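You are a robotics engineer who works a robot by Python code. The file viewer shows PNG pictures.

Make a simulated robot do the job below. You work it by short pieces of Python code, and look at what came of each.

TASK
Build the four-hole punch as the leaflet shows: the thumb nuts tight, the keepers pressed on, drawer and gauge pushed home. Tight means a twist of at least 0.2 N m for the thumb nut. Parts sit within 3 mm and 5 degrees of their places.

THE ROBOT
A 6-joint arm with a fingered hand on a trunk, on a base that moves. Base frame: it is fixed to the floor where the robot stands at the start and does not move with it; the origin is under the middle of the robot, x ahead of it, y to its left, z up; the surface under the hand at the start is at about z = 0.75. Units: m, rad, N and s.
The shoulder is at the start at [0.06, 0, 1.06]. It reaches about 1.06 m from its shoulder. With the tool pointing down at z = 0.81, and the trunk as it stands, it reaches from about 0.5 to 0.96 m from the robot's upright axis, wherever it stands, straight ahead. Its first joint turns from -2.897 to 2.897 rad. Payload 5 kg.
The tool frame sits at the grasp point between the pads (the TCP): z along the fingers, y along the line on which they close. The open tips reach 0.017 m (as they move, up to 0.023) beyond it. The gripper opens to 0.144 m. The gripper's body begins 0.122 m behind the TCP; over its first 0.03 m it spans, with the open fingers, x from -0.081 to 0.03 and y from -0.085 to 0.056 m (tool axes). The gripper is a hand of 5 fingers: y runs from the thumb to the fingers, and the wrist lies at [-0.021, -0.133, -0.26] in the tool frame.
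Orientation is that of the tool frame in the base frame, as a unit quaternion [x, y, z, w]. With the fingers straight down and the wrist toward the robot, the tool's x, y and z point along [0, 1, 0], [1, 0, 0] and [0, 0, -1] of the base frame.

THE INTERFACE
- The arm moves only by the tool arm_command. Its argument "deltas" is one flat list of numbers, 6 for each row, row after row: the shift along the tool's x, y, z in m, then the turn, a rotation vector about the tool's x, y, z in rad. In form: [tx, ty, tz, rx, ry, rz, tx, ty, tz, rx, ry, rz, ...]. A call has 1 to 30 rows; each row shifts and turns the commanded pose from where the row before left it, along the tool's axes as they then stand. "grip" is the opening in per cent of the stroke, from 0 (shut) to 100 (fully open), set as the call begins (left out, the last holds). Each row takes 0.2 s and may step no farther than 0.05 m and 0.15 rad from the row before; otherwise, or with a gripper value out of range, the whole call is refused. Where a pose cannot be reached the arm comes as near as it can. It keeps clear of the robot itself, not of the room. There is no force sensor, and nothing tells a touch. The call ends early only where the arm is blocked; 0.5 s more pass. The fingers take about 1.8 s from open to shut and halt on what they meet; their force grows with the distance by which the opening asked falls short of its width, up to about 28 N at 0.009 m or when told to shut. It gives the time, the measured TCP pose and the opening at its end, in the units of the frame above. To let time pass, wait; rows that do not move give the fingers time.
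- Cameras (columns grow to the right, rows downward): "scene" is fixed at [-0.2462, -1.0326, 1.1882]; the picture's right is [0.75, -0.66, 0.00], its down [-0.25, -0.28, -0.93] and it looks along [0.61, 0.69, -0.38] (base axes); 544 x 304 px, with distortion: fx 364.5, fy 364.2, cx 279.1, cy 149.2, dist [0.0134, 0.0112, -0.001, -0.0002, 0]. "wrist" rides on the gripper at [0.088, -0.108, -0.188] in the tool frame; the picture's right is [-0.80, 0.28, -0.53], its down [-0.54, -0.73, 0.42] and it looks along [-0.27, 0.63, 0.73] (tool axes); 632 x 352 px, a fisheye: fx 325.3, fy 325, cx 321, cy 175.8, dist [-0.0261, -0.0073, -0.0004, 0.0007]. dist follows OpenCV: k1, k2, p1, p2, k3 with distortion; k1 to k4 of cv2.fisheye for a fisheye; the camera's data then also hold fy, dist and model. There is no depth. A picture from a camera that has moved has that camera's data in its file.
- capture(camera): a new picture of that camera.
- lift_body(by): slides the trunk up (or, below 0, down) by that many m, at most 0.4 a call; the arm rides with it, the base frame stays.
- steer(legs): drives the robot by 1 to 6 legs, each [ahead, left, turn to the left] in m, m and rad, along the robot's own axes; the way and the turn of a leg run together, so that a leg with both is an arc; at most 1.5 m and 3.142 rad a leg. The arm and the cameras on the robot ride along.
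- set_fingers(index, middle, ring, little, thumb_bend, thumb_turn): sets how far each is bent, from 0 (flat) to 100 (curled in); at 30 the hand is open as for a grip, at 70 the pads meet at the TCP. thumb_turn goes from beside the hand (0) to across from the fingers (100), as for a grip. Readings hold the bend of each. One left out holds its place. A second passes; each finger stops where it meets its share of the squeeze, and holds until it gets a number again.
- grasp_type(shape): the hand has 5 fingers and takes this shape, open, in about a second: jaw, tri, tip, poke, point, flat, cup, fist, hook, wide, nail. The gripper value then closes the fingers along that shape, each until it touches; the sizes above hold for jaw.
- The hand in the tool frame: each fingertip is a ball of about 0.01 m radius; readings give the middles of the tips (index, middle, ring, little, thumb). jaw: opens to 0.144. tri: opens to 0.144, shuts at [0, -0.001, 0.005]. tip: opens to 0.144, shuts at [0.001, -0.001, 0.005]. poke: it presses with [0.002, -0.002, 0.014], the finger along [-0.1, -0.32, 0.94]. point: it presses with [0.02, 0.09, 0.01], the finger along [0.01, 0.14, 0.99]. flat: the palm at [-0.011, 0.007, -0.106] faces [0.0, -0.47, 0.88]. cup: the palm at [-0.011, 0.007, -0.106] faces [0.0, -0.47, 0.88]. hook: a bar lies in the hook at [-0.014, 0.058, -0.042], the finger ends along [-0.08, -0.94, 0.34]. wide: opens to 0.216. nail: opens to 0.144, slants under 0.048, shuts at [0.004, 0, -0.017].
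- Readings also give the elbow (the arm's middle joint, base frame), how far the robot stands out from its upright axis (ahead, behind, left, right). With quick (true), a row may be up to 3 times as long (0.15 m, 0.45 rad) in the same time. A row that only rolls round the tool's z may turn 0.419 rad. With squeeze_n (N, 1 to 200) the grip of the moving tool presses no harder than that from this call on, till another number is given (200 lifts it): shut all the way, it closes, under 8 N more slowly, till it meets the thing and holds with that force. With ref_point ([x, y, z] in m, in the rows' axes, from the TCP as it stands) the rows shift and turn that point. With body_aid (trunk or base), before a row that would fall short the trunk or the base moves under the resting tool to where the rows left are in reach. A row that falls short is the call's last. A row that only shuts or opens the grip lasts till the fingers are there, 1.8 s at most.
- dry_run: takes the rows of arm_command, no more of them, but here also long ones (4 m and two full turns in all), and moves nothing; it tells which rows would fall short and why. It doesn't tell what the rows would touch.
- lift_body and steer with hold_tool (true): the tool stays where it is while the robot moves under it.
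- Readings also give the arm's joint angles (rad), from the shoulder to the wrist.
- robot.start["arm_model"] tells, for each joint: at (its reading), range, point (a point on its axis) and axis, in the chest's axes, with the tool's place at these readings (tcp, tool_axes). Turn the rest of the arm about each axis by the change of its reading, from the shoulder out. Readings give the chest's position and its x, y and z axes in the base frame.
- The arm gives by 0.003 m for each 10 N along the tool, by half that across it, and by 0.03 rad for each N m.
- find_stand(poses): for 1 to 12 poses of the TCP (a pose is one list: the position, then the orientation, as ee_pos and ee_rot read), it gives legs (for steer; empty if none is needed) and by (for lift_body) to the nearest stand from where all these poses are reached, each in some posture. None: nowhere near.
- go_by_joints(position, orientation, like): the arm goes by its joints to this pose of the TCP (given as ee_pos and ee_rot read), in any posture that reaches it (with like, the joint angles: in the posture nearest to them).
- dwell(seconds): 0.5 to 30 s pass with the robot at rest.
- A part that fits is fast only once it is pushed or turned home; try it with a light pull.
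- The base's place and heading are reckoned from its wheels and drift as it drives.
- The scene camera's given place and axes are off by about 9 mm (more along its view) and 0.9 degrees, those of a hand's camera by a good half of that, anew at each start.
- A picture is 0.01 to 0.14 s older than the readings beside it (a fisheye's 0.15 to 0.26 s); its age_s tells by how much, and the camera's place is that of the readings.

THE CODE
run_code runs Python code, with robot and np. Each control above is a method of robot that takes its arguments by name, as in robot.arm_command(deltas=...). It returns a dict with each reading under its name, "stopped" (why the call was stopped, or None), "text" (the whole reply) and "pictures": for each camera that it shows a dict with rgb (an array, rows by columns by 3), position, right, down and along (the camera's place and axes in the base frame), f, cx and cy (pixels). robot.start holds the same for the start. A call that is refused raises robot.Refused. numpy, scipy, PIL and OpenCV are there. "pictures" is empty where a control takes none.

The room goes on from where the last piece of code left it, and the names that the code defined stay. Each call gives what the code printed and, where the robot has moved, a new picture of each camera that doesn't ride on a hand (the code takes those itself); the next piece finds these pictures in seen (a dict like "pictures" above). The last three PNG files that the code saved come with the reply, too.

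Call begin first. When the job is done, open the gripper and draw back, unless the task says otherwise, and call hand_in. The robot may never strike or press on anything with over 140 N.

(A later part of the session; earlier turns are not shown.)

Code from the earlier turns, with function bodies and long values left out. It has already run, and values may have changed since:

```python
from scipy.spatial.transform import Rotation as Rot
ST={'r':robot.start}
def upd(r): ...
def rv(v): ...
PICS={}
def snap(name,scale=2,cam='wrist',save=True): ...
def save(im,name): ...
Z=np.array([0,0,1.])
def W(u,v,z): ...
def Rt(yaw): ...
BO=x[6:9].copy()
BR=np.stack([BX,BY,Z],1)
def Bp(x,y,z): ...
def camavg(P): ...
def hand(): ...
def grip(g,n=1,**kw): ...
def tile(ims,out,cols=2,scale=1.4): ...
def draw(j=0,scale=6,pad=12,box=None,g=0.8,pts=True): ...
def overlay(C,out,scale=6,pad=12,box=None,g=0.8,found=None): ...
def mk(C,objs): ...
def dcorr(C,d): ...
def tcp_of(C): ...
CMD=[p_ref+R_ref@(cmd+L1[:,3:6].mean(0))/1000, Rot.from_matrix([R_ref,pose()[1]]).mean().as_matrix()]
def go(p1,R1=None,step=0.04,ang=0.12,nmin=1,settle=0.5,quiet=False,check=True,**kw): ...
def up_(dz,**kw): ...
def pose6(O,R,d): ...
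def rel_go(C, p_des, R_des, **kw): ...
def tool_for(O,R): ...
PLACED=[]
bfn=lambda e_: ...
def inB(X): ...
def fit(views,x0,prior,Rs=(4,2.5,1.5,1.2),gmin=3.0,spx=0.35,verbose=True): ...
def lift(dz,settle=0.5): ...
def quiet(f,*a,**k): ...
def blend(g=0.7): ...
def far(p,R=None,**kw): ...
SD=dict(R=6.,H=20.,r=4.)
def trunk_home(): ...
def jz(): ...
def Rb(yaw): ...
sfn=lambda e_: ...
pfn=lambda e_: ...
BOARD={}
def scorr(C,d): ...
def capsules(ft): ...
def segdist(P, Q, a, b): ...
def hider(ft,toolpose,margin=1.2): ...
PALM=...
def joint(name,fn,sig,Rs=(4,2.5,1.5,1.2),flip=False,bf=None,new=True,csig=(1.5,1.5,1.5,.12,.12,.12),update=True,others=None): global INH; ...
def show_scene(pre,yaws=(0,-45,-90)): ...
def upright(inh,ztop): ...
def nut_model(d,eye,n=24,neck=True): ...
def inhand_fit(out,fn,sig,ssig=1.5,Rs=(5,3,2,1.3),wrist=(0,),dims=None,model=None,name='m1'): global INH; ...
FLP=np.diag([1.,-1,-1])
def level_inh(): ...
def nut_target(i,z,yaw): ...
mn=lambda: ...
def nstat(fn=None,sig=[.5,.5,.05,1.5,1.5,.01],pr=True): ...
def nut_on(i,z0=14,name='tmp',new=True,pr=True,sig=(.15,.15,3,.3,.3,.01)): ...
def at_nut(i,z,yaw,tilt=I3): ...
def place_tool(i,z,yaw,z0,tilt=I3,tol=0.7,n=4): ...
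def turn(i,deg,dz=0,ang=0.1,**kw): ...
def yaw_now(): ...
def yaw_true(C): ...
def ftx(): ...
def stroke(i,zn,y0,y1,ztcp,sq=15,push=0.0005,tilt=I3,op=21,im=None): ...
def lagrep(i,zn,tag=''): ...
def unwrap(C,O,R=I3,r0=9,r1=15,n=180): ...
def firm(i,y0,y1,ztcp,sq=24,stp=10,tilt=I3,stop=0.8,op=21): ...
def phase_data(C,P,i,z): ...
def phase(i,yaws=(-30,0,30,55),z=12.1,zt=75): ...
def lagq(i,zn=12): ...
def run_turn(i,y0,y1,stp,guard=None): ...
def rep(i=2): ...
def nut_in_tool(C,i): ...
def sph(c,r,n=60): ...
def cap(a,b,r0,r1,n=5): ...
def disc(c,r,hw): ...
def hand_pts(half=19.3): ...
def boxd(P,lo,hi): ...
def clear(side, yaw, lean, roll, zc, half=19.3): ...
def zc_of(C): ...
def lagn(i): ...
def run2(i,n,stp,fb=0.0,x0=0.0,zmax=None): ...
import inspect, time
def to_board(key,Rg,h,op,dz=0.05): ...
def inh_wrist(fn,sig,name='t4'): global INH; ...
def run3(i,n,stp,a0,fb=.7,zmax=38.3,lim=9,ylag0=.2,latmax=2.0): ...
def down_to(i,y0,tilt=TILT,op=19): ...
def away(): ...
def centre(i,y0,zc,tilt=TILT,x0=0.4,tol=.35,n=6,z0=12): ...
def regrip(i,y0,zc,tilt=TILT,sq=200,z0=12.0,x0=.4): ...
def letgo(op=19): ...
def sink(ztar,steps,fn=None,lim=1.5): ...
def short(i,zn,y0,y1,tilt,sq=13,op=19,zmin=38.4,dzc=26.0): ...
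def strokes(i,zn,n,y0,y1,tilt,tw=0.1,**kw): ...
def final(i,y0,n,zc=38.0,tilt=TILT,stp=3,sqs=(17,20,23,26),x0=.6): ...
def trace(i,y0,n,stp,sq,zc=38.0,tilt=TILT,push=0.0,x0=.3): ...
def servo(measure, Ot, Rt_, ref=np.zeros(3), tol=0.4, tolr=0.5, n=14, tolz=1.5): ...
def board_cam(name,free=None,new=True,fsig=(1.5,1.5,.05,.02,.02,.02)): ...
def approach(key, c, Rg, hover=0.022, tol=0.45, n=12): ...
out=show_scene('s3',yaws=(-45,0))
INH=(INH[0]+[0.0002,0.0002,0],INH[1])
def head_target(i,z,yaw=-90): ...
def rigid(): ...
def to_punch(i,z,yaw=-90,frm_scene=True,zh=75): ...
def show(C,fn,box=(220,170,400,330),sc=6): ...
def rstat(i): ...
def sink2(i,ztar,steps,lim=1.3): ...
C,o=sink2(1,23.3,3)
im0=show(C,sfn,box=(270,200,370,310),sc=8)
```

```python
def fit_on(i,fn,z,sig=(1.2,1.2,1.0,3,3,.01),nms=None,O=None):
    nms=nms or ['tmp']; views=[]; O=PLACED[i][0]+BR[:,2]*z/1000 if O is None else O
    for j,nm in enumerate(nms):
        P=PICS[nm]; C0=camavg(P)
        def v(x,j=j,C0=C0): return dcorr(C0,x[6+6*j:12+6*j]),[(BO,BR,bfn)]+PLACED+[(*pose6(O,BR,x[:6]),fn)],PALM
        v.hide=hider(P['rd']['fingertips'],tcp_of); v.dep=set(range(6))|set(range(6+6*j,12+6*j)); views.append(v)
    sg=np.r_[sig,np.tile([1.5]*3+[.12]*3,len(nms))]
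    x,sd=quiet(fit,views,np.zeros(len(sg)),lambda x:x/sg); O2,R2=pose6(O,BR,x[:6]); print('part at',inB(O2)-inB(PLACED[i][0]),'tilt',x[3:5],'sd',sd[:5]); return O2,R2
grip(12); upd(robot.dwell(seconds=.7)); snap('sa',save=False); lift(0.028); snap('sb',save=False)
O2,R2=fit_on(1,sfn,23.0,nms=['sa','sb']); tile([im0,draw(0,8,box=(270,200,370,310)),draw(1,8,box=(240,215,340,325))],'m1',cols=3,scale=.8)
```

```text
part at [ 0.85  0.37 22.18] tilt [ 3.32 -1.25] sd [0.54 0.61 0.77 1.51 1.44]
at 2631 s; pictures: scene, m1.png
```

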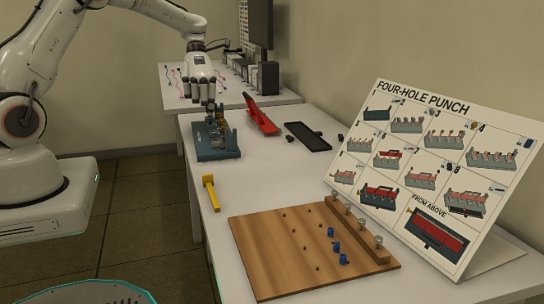

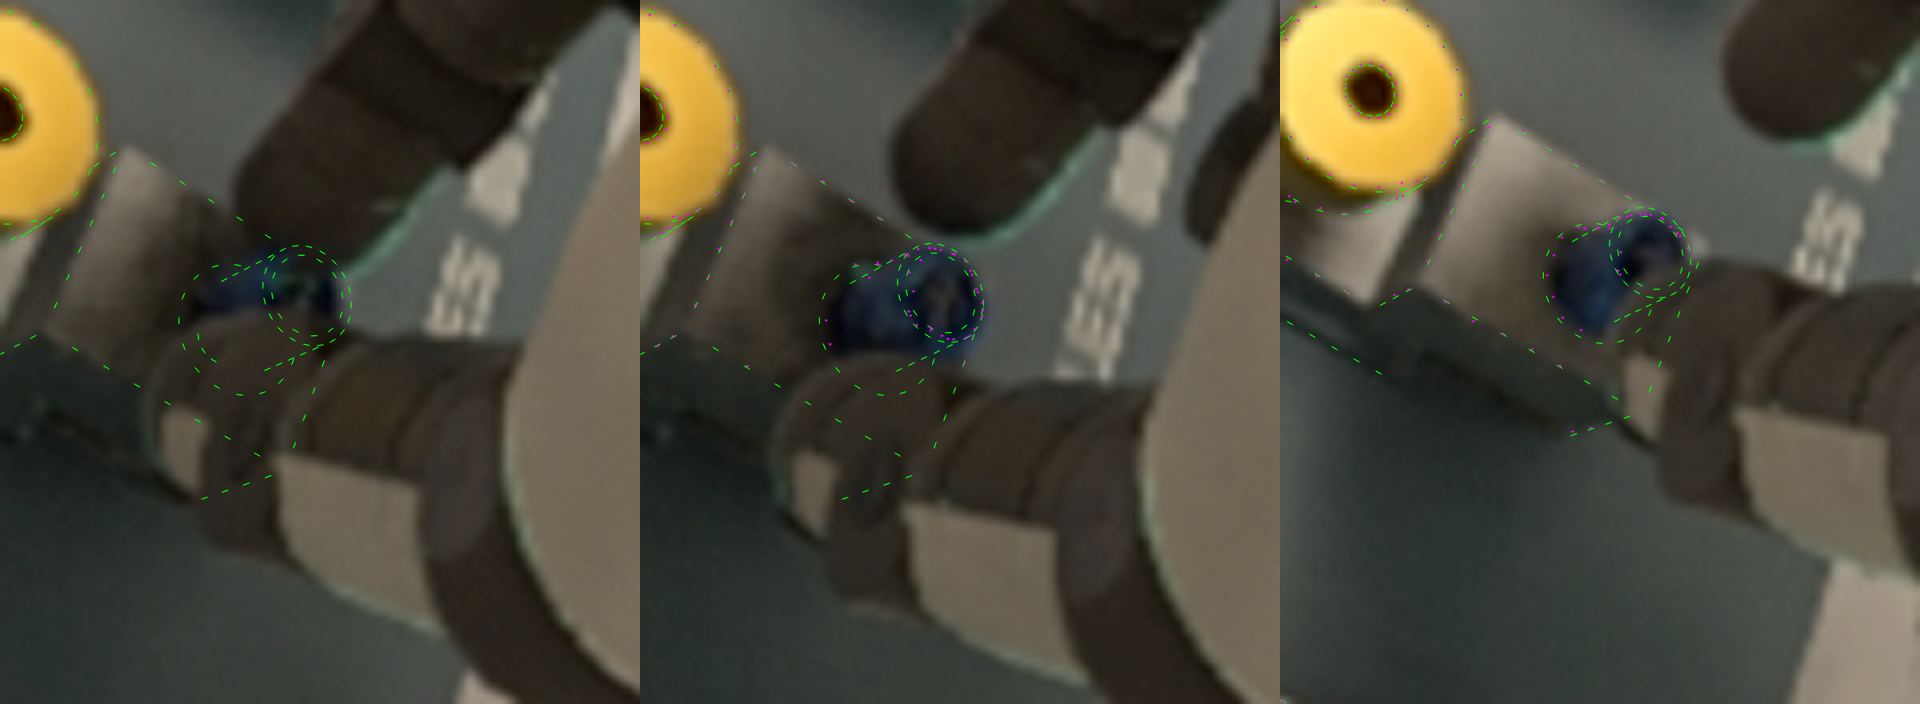

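```python
PLACED.append((PLACED[1][0]+BR[:,2]*.0228,BR,sfn))
def leave(dz=0.04): blend(.7); up_(dz,quiet=True); trunk_home()
def cen(key,c,Rg,hover,tol,n=12):
    k=0
    for it in range(n):
        C,O2,R2=quiet(board_cam,'t1',key); pg=O2-Rg@c+Z*hover; p,R=tcp_of(C); d=pg-p; w_=Rot.from_matrix(Rg@R.T).as_rotvec(); print('d',(d*1000).round(2),np.degrees(w_).round(2))
        if (np.hypot(*d[:2])<tol/1000 and abs(d[2])<0.002 and np.linalg.norm(w_)<0.01) or it==n-1: break
        if np.linalg.norm(w_)<0.006: w_=w_*0
        if np.linalg.norm(d)>0.002: g=1; k=0
        else: k+=1; g=max(.35,.8/k**.7)
        dd=d*g
        if np.linalg.norm(dd)<0.0012: go(CMD[0]+Z*0.002,quiet=True,settle=0); dd=dd-Z*0.002
        quiet(go,CMD[0]+dd,rv(w_)@CMD[1],step=.015,quiet=True)
    return d
def approach(key,c,Rg,h1=0.022,h2=0.004):
    c=np.array(c)/1000; d=cen(key,c,Rg,h1,1.0); lift(d[2]-h1+h2); d=cen(key,c,Rg,h2,.45); lift(d[2]-h2)
    C,O2,R2=board_cam('t2',key); p,R=tcp_of(C); print('before',(R.T@(O2-p)*1000).round(2)); return (R.T@(O2-p),R.T@R2)
def get_spring(key,yaw):
    global INH
    to_board(key,Rt(yaw),0.0118,12,dz=0.028)
    INH=approach(key,(0.3,-0.3,18.0),Rt(yaw)); im0=draw(0,8,box=(270,200,370,310))
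    grip(0,squeeze_n=8); upd(robot.dwell(seconds=.5)); hand()
    C,O2,R2=board_cam('t3',key,fsig=(1,1,.1,1,1,.02)); p,R=tcp_of(C); a=R.T@(O2-p); print('after',(a*1000).round(2),(R.T@R2)[:,2]); im1=draw(0,8,box=(270,200,370,310)); tile([im0,im1],'m1',scale=.8)
    INH=((a+INH[0])/2,INH[1]); del BOARD[key]
    lift(0.012); leave(); up_(0.95-CMD[0][2],quiet=True); far(W(0.34,-0.6,0.98),Rt(-30),quiet=True)
    out=show_scene('s3',yaws=(-45,0)); x=inhand_fit(out,sfn,[1,1,.7,3,3,.01],wrist=(0,1),name='m2'); INH=level_inh()
leave(); get_spring('S0',-55)
```

```text
go err [-1.9  1.2  3.1] [ 0.19  0.11 -0.15]
go err [-0.7  1.1  4.1] [-0.08 -0.35 -0.14]
go err [-0.4 -0.6 -1.3] [-0.01  0.11  0.09]
d [-1.41 -0.28 -5.2 ] [ 0.03 -0.18 -0.09]
d [-1.56  0.09  0.35] [ 0.1  -0.16 -0.07]
d [ 0.13 -0.31  0.15] [ 0.07 -0.16 -0.1 ]
d [ 0.33 -0.13 -0.21] [ 0.05 -0.15 -0.06]
fit n [170] med|r| [0.28]
cam [ 1.4  -0.27 -1.76  0.03  0.02 -0.03] [0.04 0.14 0.2 ] obj [-0.01 -0.3   0.  ]
before [ 0.38 -0.03 17.66]
tip 0.011 [67.0, 99.0, 100.0, 100.0, 68.0, 100.0] [[0.8, 15.2, 5.3], [-12.1, -5.0, -80.3], [-34.5, -9.3, -91.0], [-51.7, -8.9, -99.1], [0.6, -12.9, 3.1]]
fit n [145] med|r| [0.3]
cam [ 1.97 -0.21 -1.6   0.03  0.01 -0.04] [0.05 0.14 0.2 ] obj [ 0.04  0.06 -0.  ]
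after [ 0.49 -0.36 17.64] [ 0.  0. -1.]
go err [-3.9  2.4  0.1] [ 0.    0.   -0.06]
fit n [10, 32, 23, 22] med|r| [0.09, 0.26, 0.27, 0.56]
in tool [ 0.51  0.64 17.67] axis [ 0.01 -0.02 -1.  ] sd [0.19 0.39 0.54 0.77 0.55 0.01] scene off [-0.41  1.69  0.52]
at 2662 s; pictures: scene, m1.png, m2.png
```

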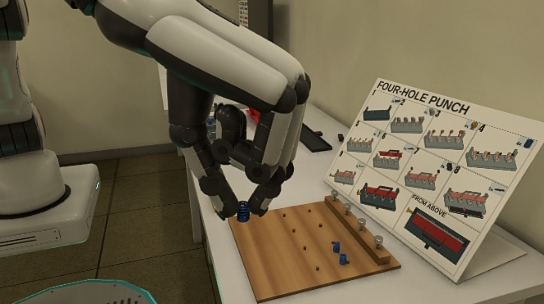

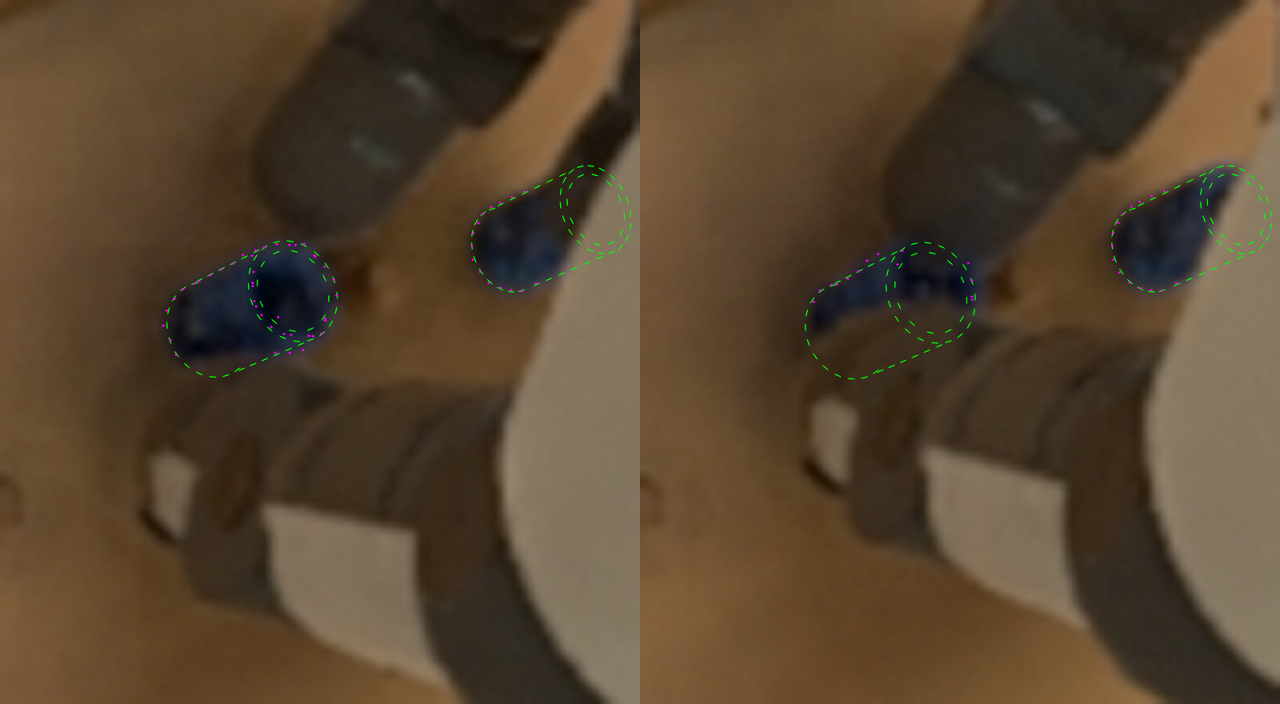

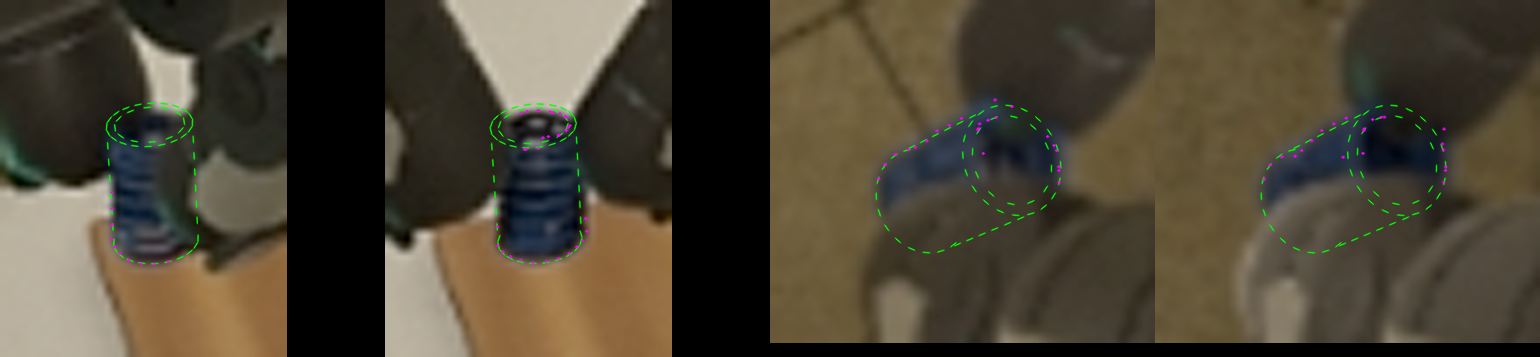

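```python
def put_spring(i):
    C,O,R=to_punch(i,30)
    if not servo.ok: raise RuntimeError('servo')
    C,o=sink2(i,23.2,3.4); im0=show(C,sfn,box=(270,200,370,310),sc=8)
    grip(12); upd(robot.dwell(seconds=.7)); snap('sa',save=False); lift(0.028); snap('sb',save=False)
    O2,R2=fit_on(i,sfn,23.0,nms=['sa','sb']); tile([im0,draw(0,8,box=(270,200,370,310)),draw(1,8,box=(240,215,340,325))],'m3',cols=3,scale=.8)
    PLACED.append((PLACED[i][0]+BR[:,2]*.0228,BR,sfn)); leave()
put_spring(0)
```

```text
go err [4.7 0.1 0.5] [ 0.26 -0.3   0.23]
 servo err [-0.55 -0.11 -5.06] [-0.11 -0.1   0.13]
 servo err [ 0.06 -0.5  -0.28] [-0.09 -0.14  0.14]
 servo err [ 0.56  0.92 -0.18] [-0.09 -0.09  0.14]
 servo err [ 0.62  0.47 -0.81] [-0.1  -0.1   0.14]
 servo err [-0.26 -0.85 -0.16] [-0.1  -0.11  0.13]
 servo err [ 0.65 -1.01  0.35] [-0.1  -0.11  0.13]
 servo err [ 0.4  -0.38 -0.03] [-0.11 -0.06  0.13]
 servo err [-0.18  0.34  0.02] [-0.12 -0.11  0.13]
at [ 0.18 -0.35 29.98] lag [ 1.99 -0.44  0.28] [  0.9  14.    6.1   0.2 -12.4   3.7]
at [-0.29 -0.03 26.78] lag [ 1.52 -0.12  0.48] [  0.9  14.    6.1   0.2 -12.4   3.7]
at [-0.46 -0.23 23.61] lag [ 1.34 -0.32  0.72] [  0.9  14.    6.1   0.2 -13.9   4.3]
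at [-0.47 -0.31 23.54] lag [ 1.33 -0.39  1.06] [  2.2  13.9   5.3   0.2 -13.9   4.3]
at [-0.11 -0.31 23.13] lag [ 1.69 -0.39  0.99] [  2.2  13.9   5.3   0.2 -13.9   4.3]
part at [ 0.57 -0.69 22.85] tilt [-0.26 -2.12] sd [0.48 0.55 0.78 1.28 1.23]
at 2696 s; pictures: scene, m3.png
```

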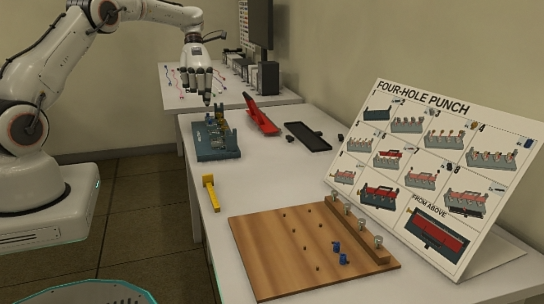

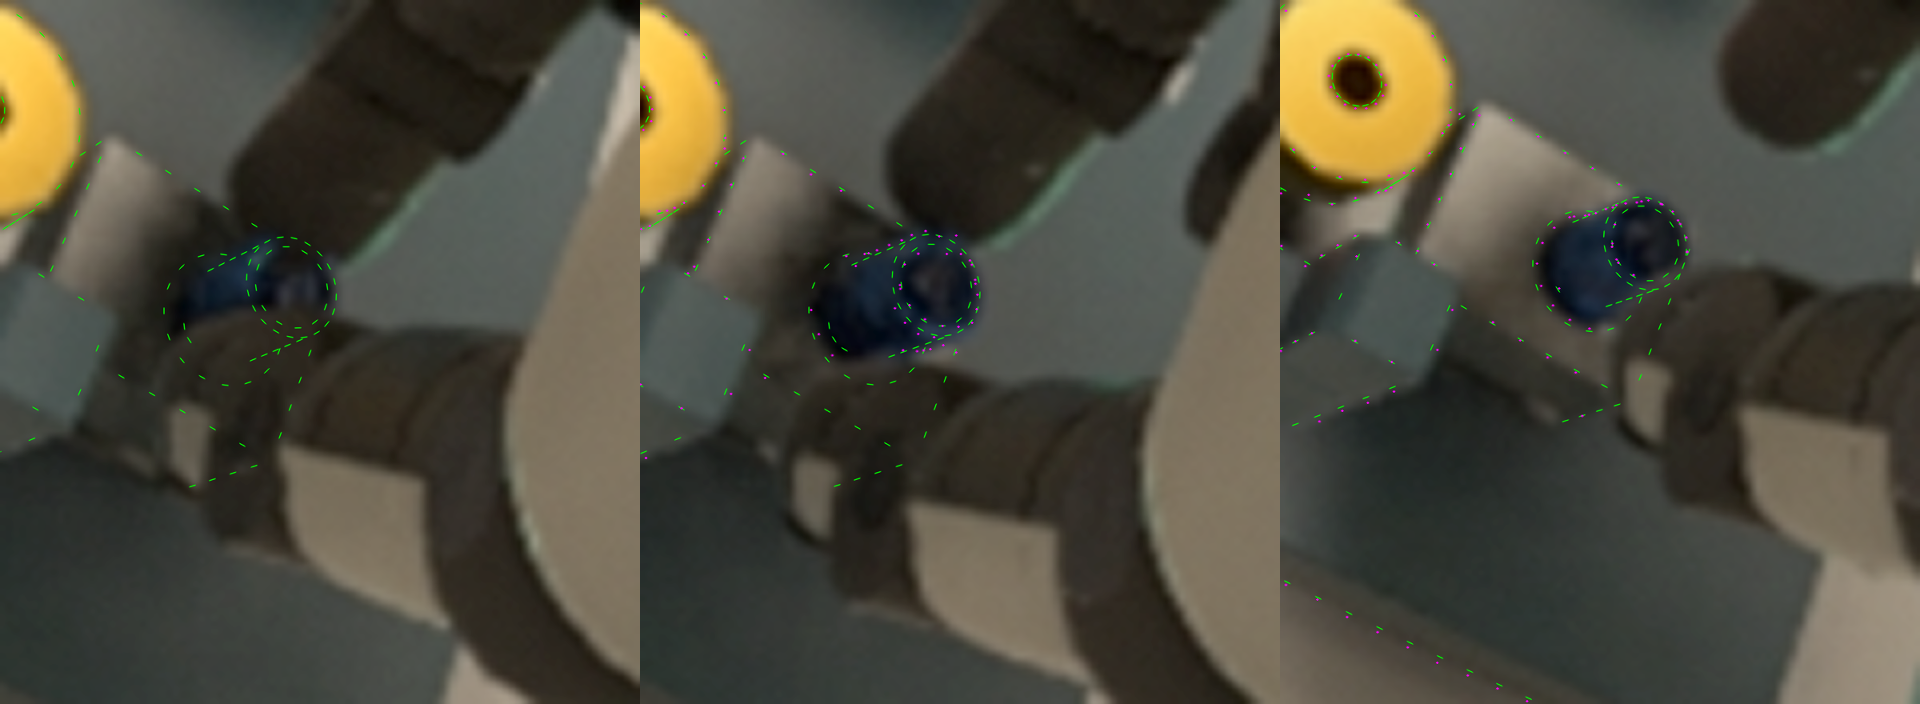

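```python
get_spring('S1',-40)
```

```text
Traceback (most recent call last):
  File "code173", line 20, in get_spring
    to_board(key,Rt(yaw),0.0118,12,dz=0.028)
    ~~~~~~~~^^^^^^^^^^^^^^^^^^^^^^^^^^^^^^^^
  File "code105", line 2, in to_board
    up_(0.95-CMD[0][2],quiet=True) if CMD[0][2]<0.94 else None
    ~~~^^^^^^^^^^^^^^^^^^^^^^^^^^^
  File "code34", line 19, in up_
    def up_(dz,**kw): return go(CMD[0]+Z*dz,**kw)
                             ~~^^^^^^^^^^^^^^^^^^
  File "code34", line 10, in go
    if e_>0.001 or q5<0.3: raise RuntimeError('path bad %s %s %s %s'%(e_,q5,j,q))
                           ^^^^^^^^^^^^^^^^^^^^^^^^^^^^^^^^^^^^^^^^^^^^^^^^^^^^^^
RuntimeError: path bad 0.0017 2.43 0.08 [-0.84  0.78  0.    0.76 -1.73  2.86  1.06]
at 2696 s; pictures: none, as the robot has not moved
```

```python
print(inB(CMD[0])); far(Bp(0,70,170),Rb(-50),quiet=True); get_spring('S1',-40)
```

```text
[ -0.84 121.17  87.48]
go err [-0.9  1.7 -2. ] [-0.33 -0.08 -0.15]
d [-0.14 -1.53 -3.25] [ 0.34 -0.02  0.01]
d [ 0.09  0.7  -1.22] [ 0.39 -0.04  0.05]
d [-0.22 -0.09  0.16] [0.38 0.09 0.03]
fit n [207] med|r| [0.28]
cam [ 1.83 -0.14 -0.9  -0.01 -0.    0.05] [0.05 0.08 0.14] obj [ 0.53  0.19 -0.  ]
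before [ 0.66 -0.94 18.18]
tip 0.0077 [67.0, 100.0, 100.0, 100.0, 68.0, 100.0] [[2.5, 12.4, 5.9], [-12.4, -4.1, -82.2], [-34.4, -8.4, -92.2], [-52.3, -9.3, -98.2], [-0.4, -15.2, 4.2]]
fit n [173] med|r| [0.24]
cam [ 1.8   0.01 -0.9  -0.01 -0.    0.05] [0.05 0.09 0.14] obj [ 0.83 -0.06  0.  ]
after [ 0.78 -0.44 18.17] [-0.01  0.01 -1.  ]
go err [-1.8 -2.  -3.2] [-0.03 -0.01 -0.01]
go err [ 3.3  1.3 -2.3] [ 0.18 -0.18  0.12]
fit n [10, 35, 29, 25] med|r| [0.05, 0.31, 0.36, 0.49]
in tool [ 0.5  -0.31 18.04] axis [ 0.01  0.02 -1.  ] sd [0.12 0.43 0.54 0.79 0.54 0.01] scene off [-1.4   1.12  1.58]
at 2725 s; pictures: scene, m1.png, m2.png
```

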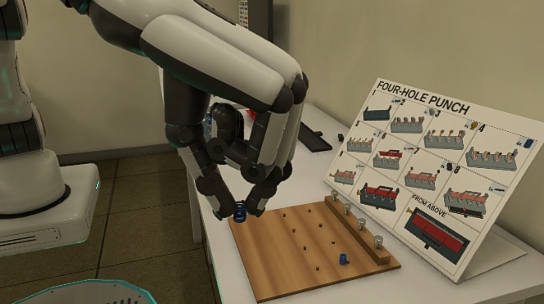

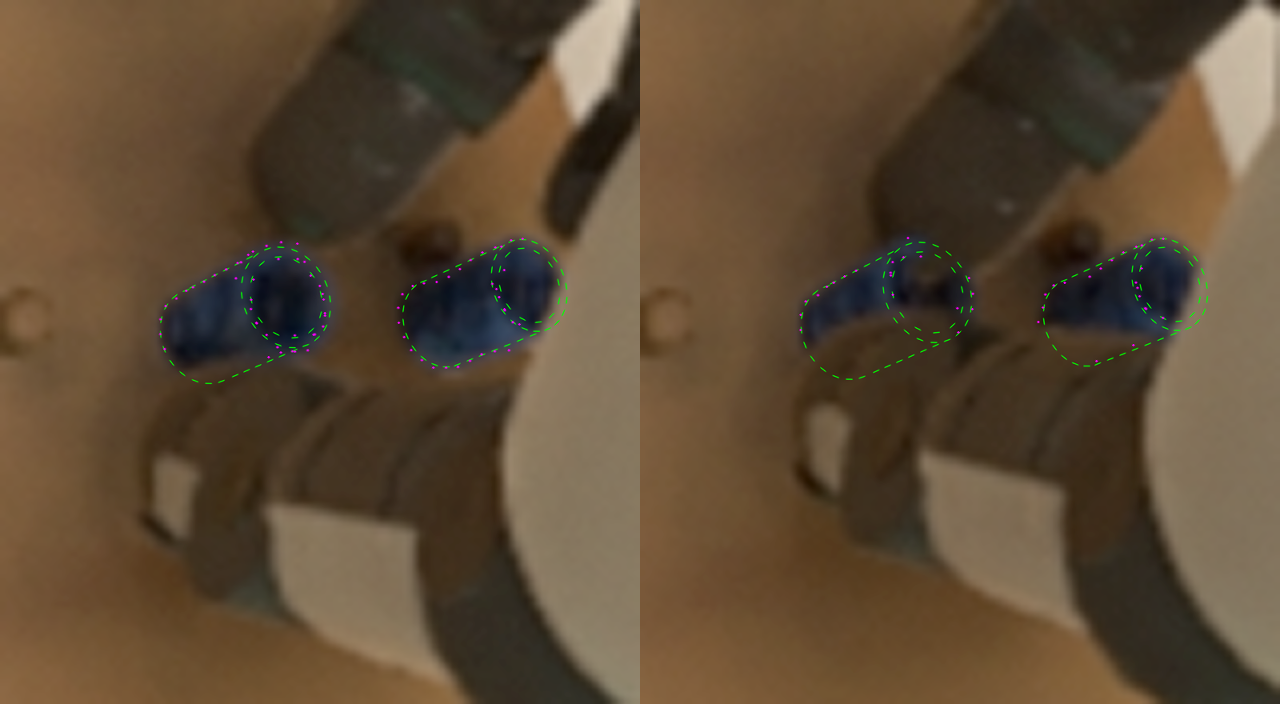

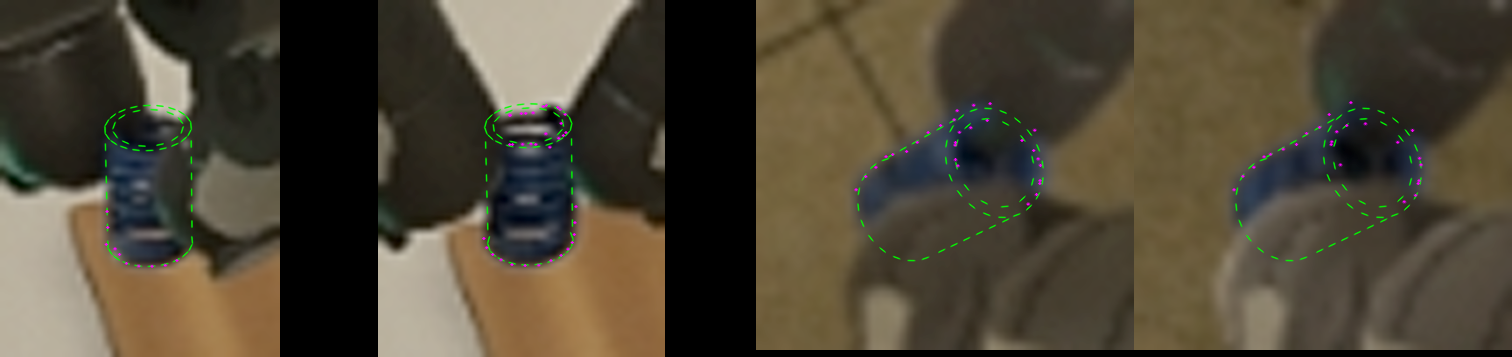

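```python
put_spring(2); far(Bp(0,-50,170),Rb(-50),quiet=True); get_spring('S2',-80)
```

```text
go err [-1.1 -1.9  3.6] [-0.07  0.22 -0.25]
go err [1.9 3.2 0. ] [ 0.15  0.08 -0.02]
 servo err [-0.75  1.86 -5.64] [-0.08  0.4  -0.28]
 servo err [-0.31 -0.32 -0.49] [-0.11 -0.13  0.2 ]
 servo err [-0.05 -0.99  0.85] [-0.11 -0.08  0.2 ]
 servo err [-0.49 -0.51  1.28] [-0.17 -0.13  0.2 ]
 servo err [-0.43 -0.65  0.16] [-0.12 -0.13  0.2 ]
 servo err [-0.56  0.29 -0.29] [-0.16 -0.08  0.18]
 servo err [-0.73  0.18  0.06] [-0.16 -0.11  0.21]
 servo err [-0.    0.68  0.01] [-0.12 -0.09  0.19]
 servo err [ 0.72 -0.72  0.57] [-0.12 -0.08  0.19]
 servo err [-0.4   0.03 -0.15] [-0.16 -0.12  0.21]
 servo err [-0.32 -0.18  0.66] [-0.09 -0.08  0.18]
at [ 0.32  0.19 29.33] lag [ 2.31 -1.26 -2.31] [  2.4  14.7   5.5   0.1 -14.2   4.5]
at [-0.19  0.29 26.12] lag [ 1.8  -1.17 -2.12] [  2.4  14.7   5.5   1.  -13.8   4. ]
at [ 0.55  0.27 23.52] lag [ 2.55 -1.21 -1.8 ] [  1.6  13.    5.6   1.  -13.8   4. ]
at [ 0.49  0.27 23.48] lag [ 2.48 -1.2  -1.52] [  1.6  13.    5.6   1.  -13.8   4. ]
part at [ 1.48 -0.03 22.58] tilt [ 2.58 -2.92] sd [0.48 0.6  0.78 1.36 1.2 ]
go err [-3.1  0.8 -1.2] [-0.01 -0.11 -0.17]
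go err [ 2.2 -1.2 -4.3] [ 0.21 -0.14 -0.17]
go err [ 2.4 -1.   0.5] [ 0.21 -0.14 -0.17]
d [-3.15  2.91 -6.75] [-0.12  0.19  0.1 ]
d [ 0.68 -1.03 -0.77] [-0.18  0.14  0.07]
d [1.74 0.23 0.66] [-0.17  0.14  0.07]
d [-0.21 -0.74 -0.7 ] [-0.14  0.14  0.12]
d [ 1.25 -0.16  1.83] [-0.18  0.12  0.16]
d [-0.33 -0.42 -0.85] [-0.22  0.15  0.06]
d [-1.39  0.1  -0.78] [-0.14  0.17  0.04]
d [-0.63  0.59 -0.21] [-0.14  0.17  0.06]
d [1.   0.46 0.86] [-0.14  0.18  0.08]
d [ 0.07 -0.17 -0.55] [-0.14  0.18  0.08]
fit n [133] med|r| [0.37]
cam [ 0.94 -1.08  0.34  0.02 -0.01  0.07] [0.06 0.12 0.25] obj [-0.19 -0.38 -0.  ]
before [ 0.09  0.78 18.1 ]
tip 0.0089 [68.0, 98.0, 99.0, 100.0, 67.0, 100.0] [[2.3, 13.3, 6.1], [-12.2, -5.3, -76.5], [-34.9, -9.5, -87.7], [-51.1, -8.9, -95.9], [-0.2, -14.7, 4.0]]
fit n [105] med|r| [0.31]
cam [ 0.88 -1.1  -0.1   0.02 -0.02  0.06] [0.07 0.12 0.24] obj [-0.17 -0.3   0.  ]
after [ 0.16  0.68 17.61] [ 0.01 -0.   -1.  ]
go err [ 1.  -1.3  3.6] [0.16 0.2  0.68]
go err [-0.7 -4.6  2.2] [-0.29  0.15  0.22]
go err [ 3.3  2.6 -1. ] [-0.    0.26  0.21]
fit n [12, 33, 28, 25] med|r| [0.06, 0.33, 0.26, 0.27]
in tool [-0.05 -0.09 17.76] axis [ 0.    0.09 -1.  ] sd [0.31 0.29 0.54 0.67 0.62 0.01] scene off [-1.76  1.45  1.94]
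at 2800 s; pictures: scene, m3.png, m1.png, m2.png
```

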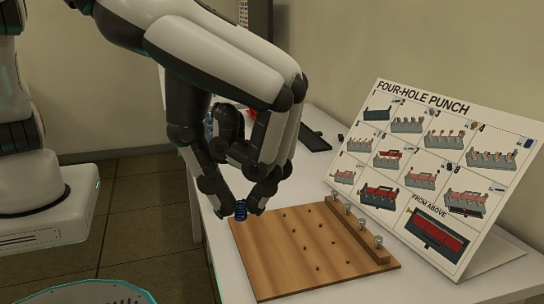

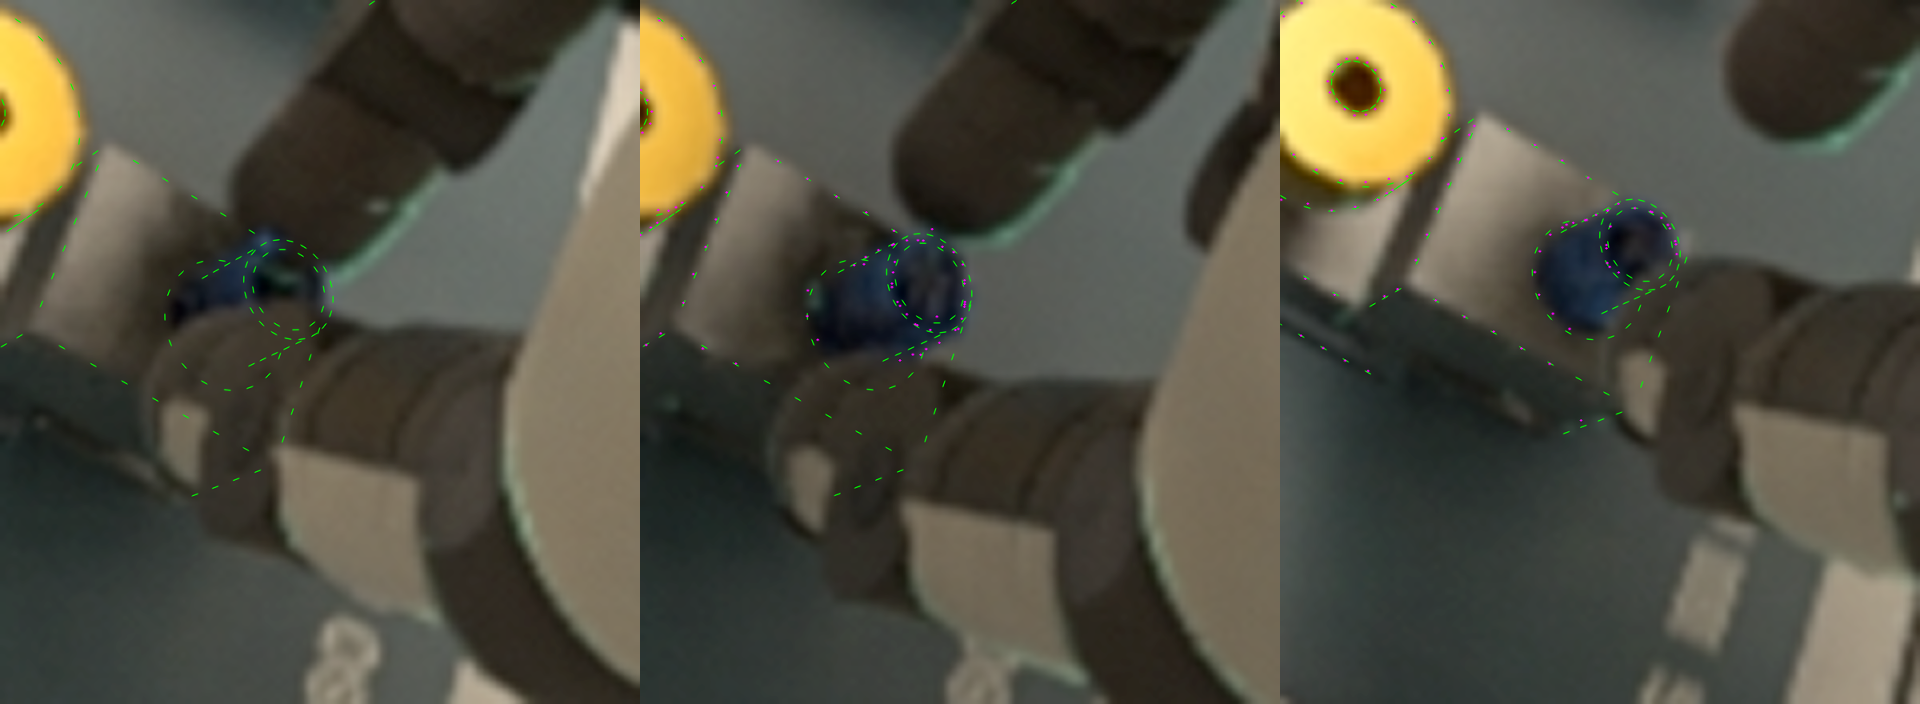

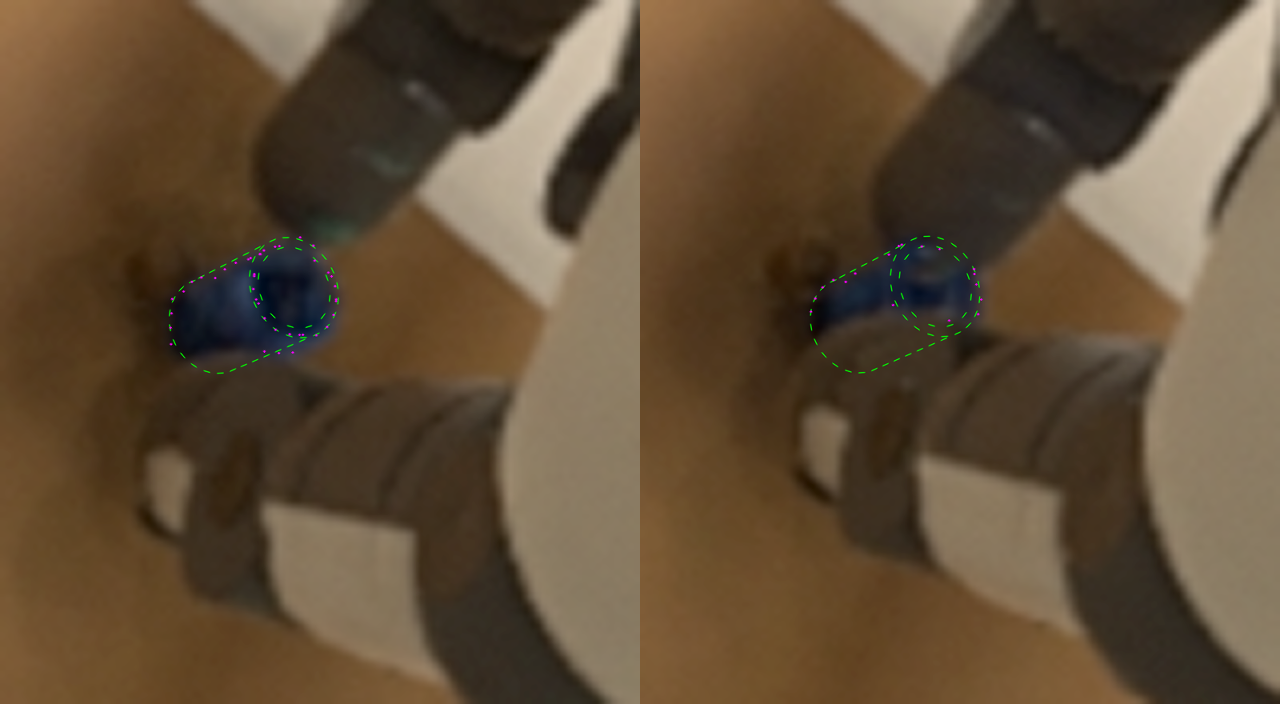

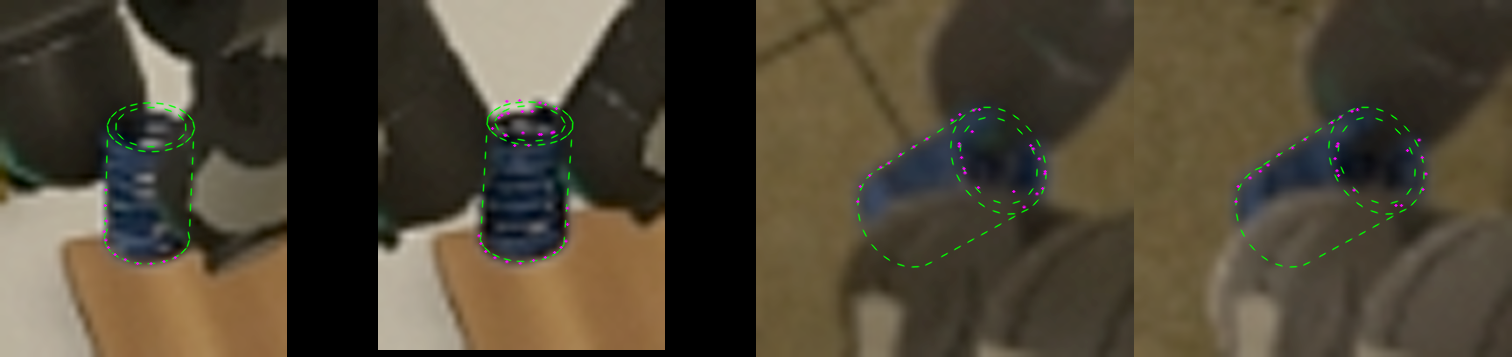

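```python
a=np.array([0,0.06,-1.]); a/=np.linalg.norm(a); INH=(INH[0]+[0,.0002,0],np.c_[INH[1][:,:2],a]); INH=level_inh()
put_spring(3)
names=[]
for k,(x,y,z,yw) in enumerate([(20,-140,110,-45),(0,-150,110,0),(0,-40,110,0),(10,50,110,-30),(0,60,110,-80),(0,-60,110,-90)]):
    far(Bp(x,y,z),Rb(yw),quiet=True); snap('hv%d'%k,save=False); names.append('hv%d'%k)
```

```text
go err [3.3 2.5 1.7] [ 0.14 -0.07  0.33]
go err [-5.8 -1.8 -2. ] [ 0.11  0.   -0.19]
go err [ 1.5  1.1 -4.6] [-0.04  0.25  0.2 ]
 servo err [-2.68  1.23 -7.72] [0.31 0.12 0.08]
 servo err [0.24 0.98 0.08] [-0.27 -0.22  0.06]
 servo err [0.35 0.38 0.71] [-0.07  0.23  0.03]
 servo err [-1.01 -0.63  0.95] [-0.11  0.23  0.07]
 servo err [ 0.25 -0.   -0.4 ] [-0.09  0.28  0.02]
at [-0.26  0.   30.41] lag [ 2.59 -2.99  1.82] [  1.1  13.7   5.6   0.  -14.2   3.8]
at [ 0.41 -0.17 26.62] lag [ 3.28 -3.15  1.43] [  1.8  14.3   5.3   1.5 -15.    3.6]
at [ 0.18  0.24 23.5 ] lag [ 3.03 -2.74  1.7 ] [  1.8  14.3   5.3   1.5 -15.    3.6]
part at [ 0.01  0.85 22.49] tilt [3.37 0.48] sd [0.49 0.63 0.76 1.55 1.3 ]
go err [3.  0.8 2.3] [ 0.16 -0.04 -0.13]
at 2840 s; pictures: scene, m3.png
```

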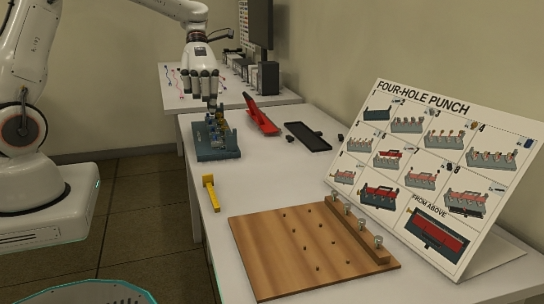

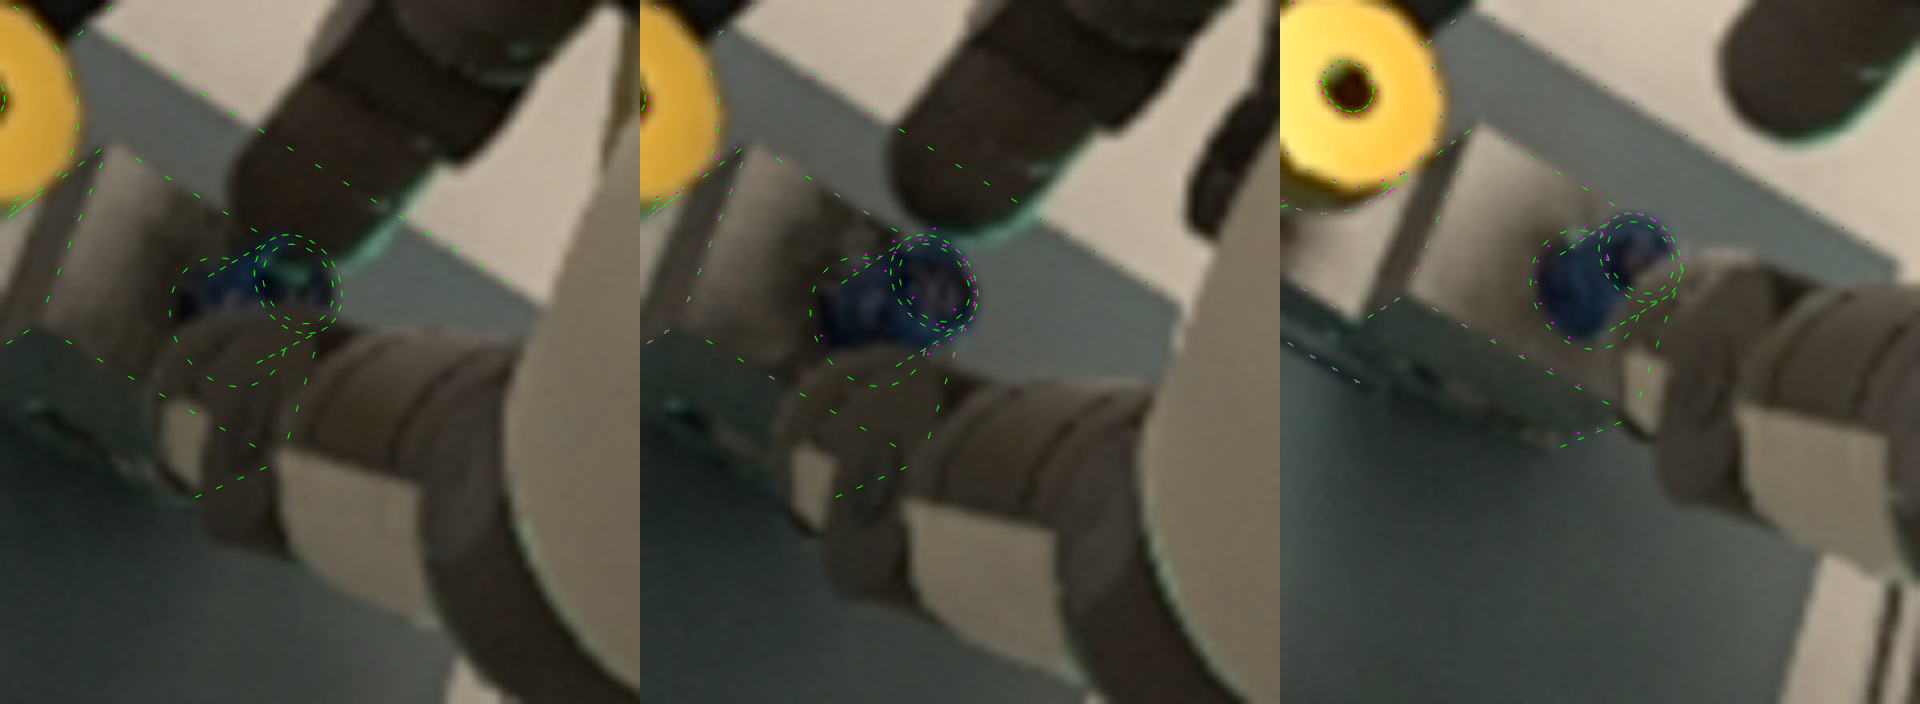

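```python
def fit_four(names,fn,z,base,sig=(1.2,1.2,1.5,2,2)):
    nv=len(names); views=[]
    for j,nm in enumerate(names):
        P=PICS[nm]; C0=camavg(P)
        def v(x,j=j,C0=C0):
            objs=[(BO,BR,bfn)]+base
            for k in range(4): objs=objs+[(*pose6(PLACED[k][0]+BR[:,2]*z/1000,BR,np.r_[x[5*k:5*k+5],0]),fn)]
            return dcorr(C0,x[20+6*j:26+6*j]),objs,PALM
        v.hide=hider(P['rd']['fingertips'],tcp_of); v.dep=set(range(20))|set(range(20+6*j,26+6*j)); views.append(v)
    sg=np.r_[np.tile(sig,4),np.tile([1.5]*3+[.12]*3,nv)]
    x,sd=fit(views,np.zeros(len(sg)),lambda x:x/sg); out=[]
    for k in range(4):
        O,R=pose6(PLACED[k][0]+BR[:,2]*z/1000,BR,np.r_[x[5*k:5*k+5],0]); out.append((O,R,fn)); print(k,inB(O)-inB(PLACED[k][0]),'axis',(BR.T@R[:,2])[:2],'sd',sd[5*k:5*k+5])
    return out
SPR=fit_four(names,sfn,22.8,PLACED[:8],sig=(1.2,1.2,1.5,1,1))
for O,R,f in SPR: print('top',inB(O+R[:,2]*SD['H']/1000))
tile([draw(1,5,box=(20,70,300,290)),draw(4,5,box=(160,80,380,350))],'m1',scale=.8)
```

```text
fit n [489, 818, 604, 492, 830, 485] med|r| [0.22, 0.23, 0.22, 0.19, 0.26, 0.23]
0 [ 0.92 -0.83 22.91] axis [-0.02  0.02] sd [0.24 0.23 0.17 0.75 0.76]
1 [ 1.24  0.45 22.9 ] axis [-0.01 -0.  ] sd [0.17 0.21 0.15 0.66 0.58]
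2 [ 1.31  0.31 23.31] axis [ 0.   -0.01] sd [0.2  0.21 0.16 0.69 0.66]
3 [ 0.59  1.13 23.64] axis [ 0.   -0.02] sd [0.19 0.2  0.17 0.68 0.66]
top [  1.35 120.51  41.26]
top [ 1.8  41.14 41.26]
top [  1.98 -39.52  41.67]
top [   0.15 -119.22   41.99]
at 2840 s; pictures: none, as the robot has not moved
```

```python
import os; print(os.getcwd(), os.path.getmtime('m1.png')-time.time())
PLACED[8:12]=SPR
```

```text
/workdir/runs/start0 -11.449074268341064
at 2840 s; pictures: none, as the robot has not moved
```

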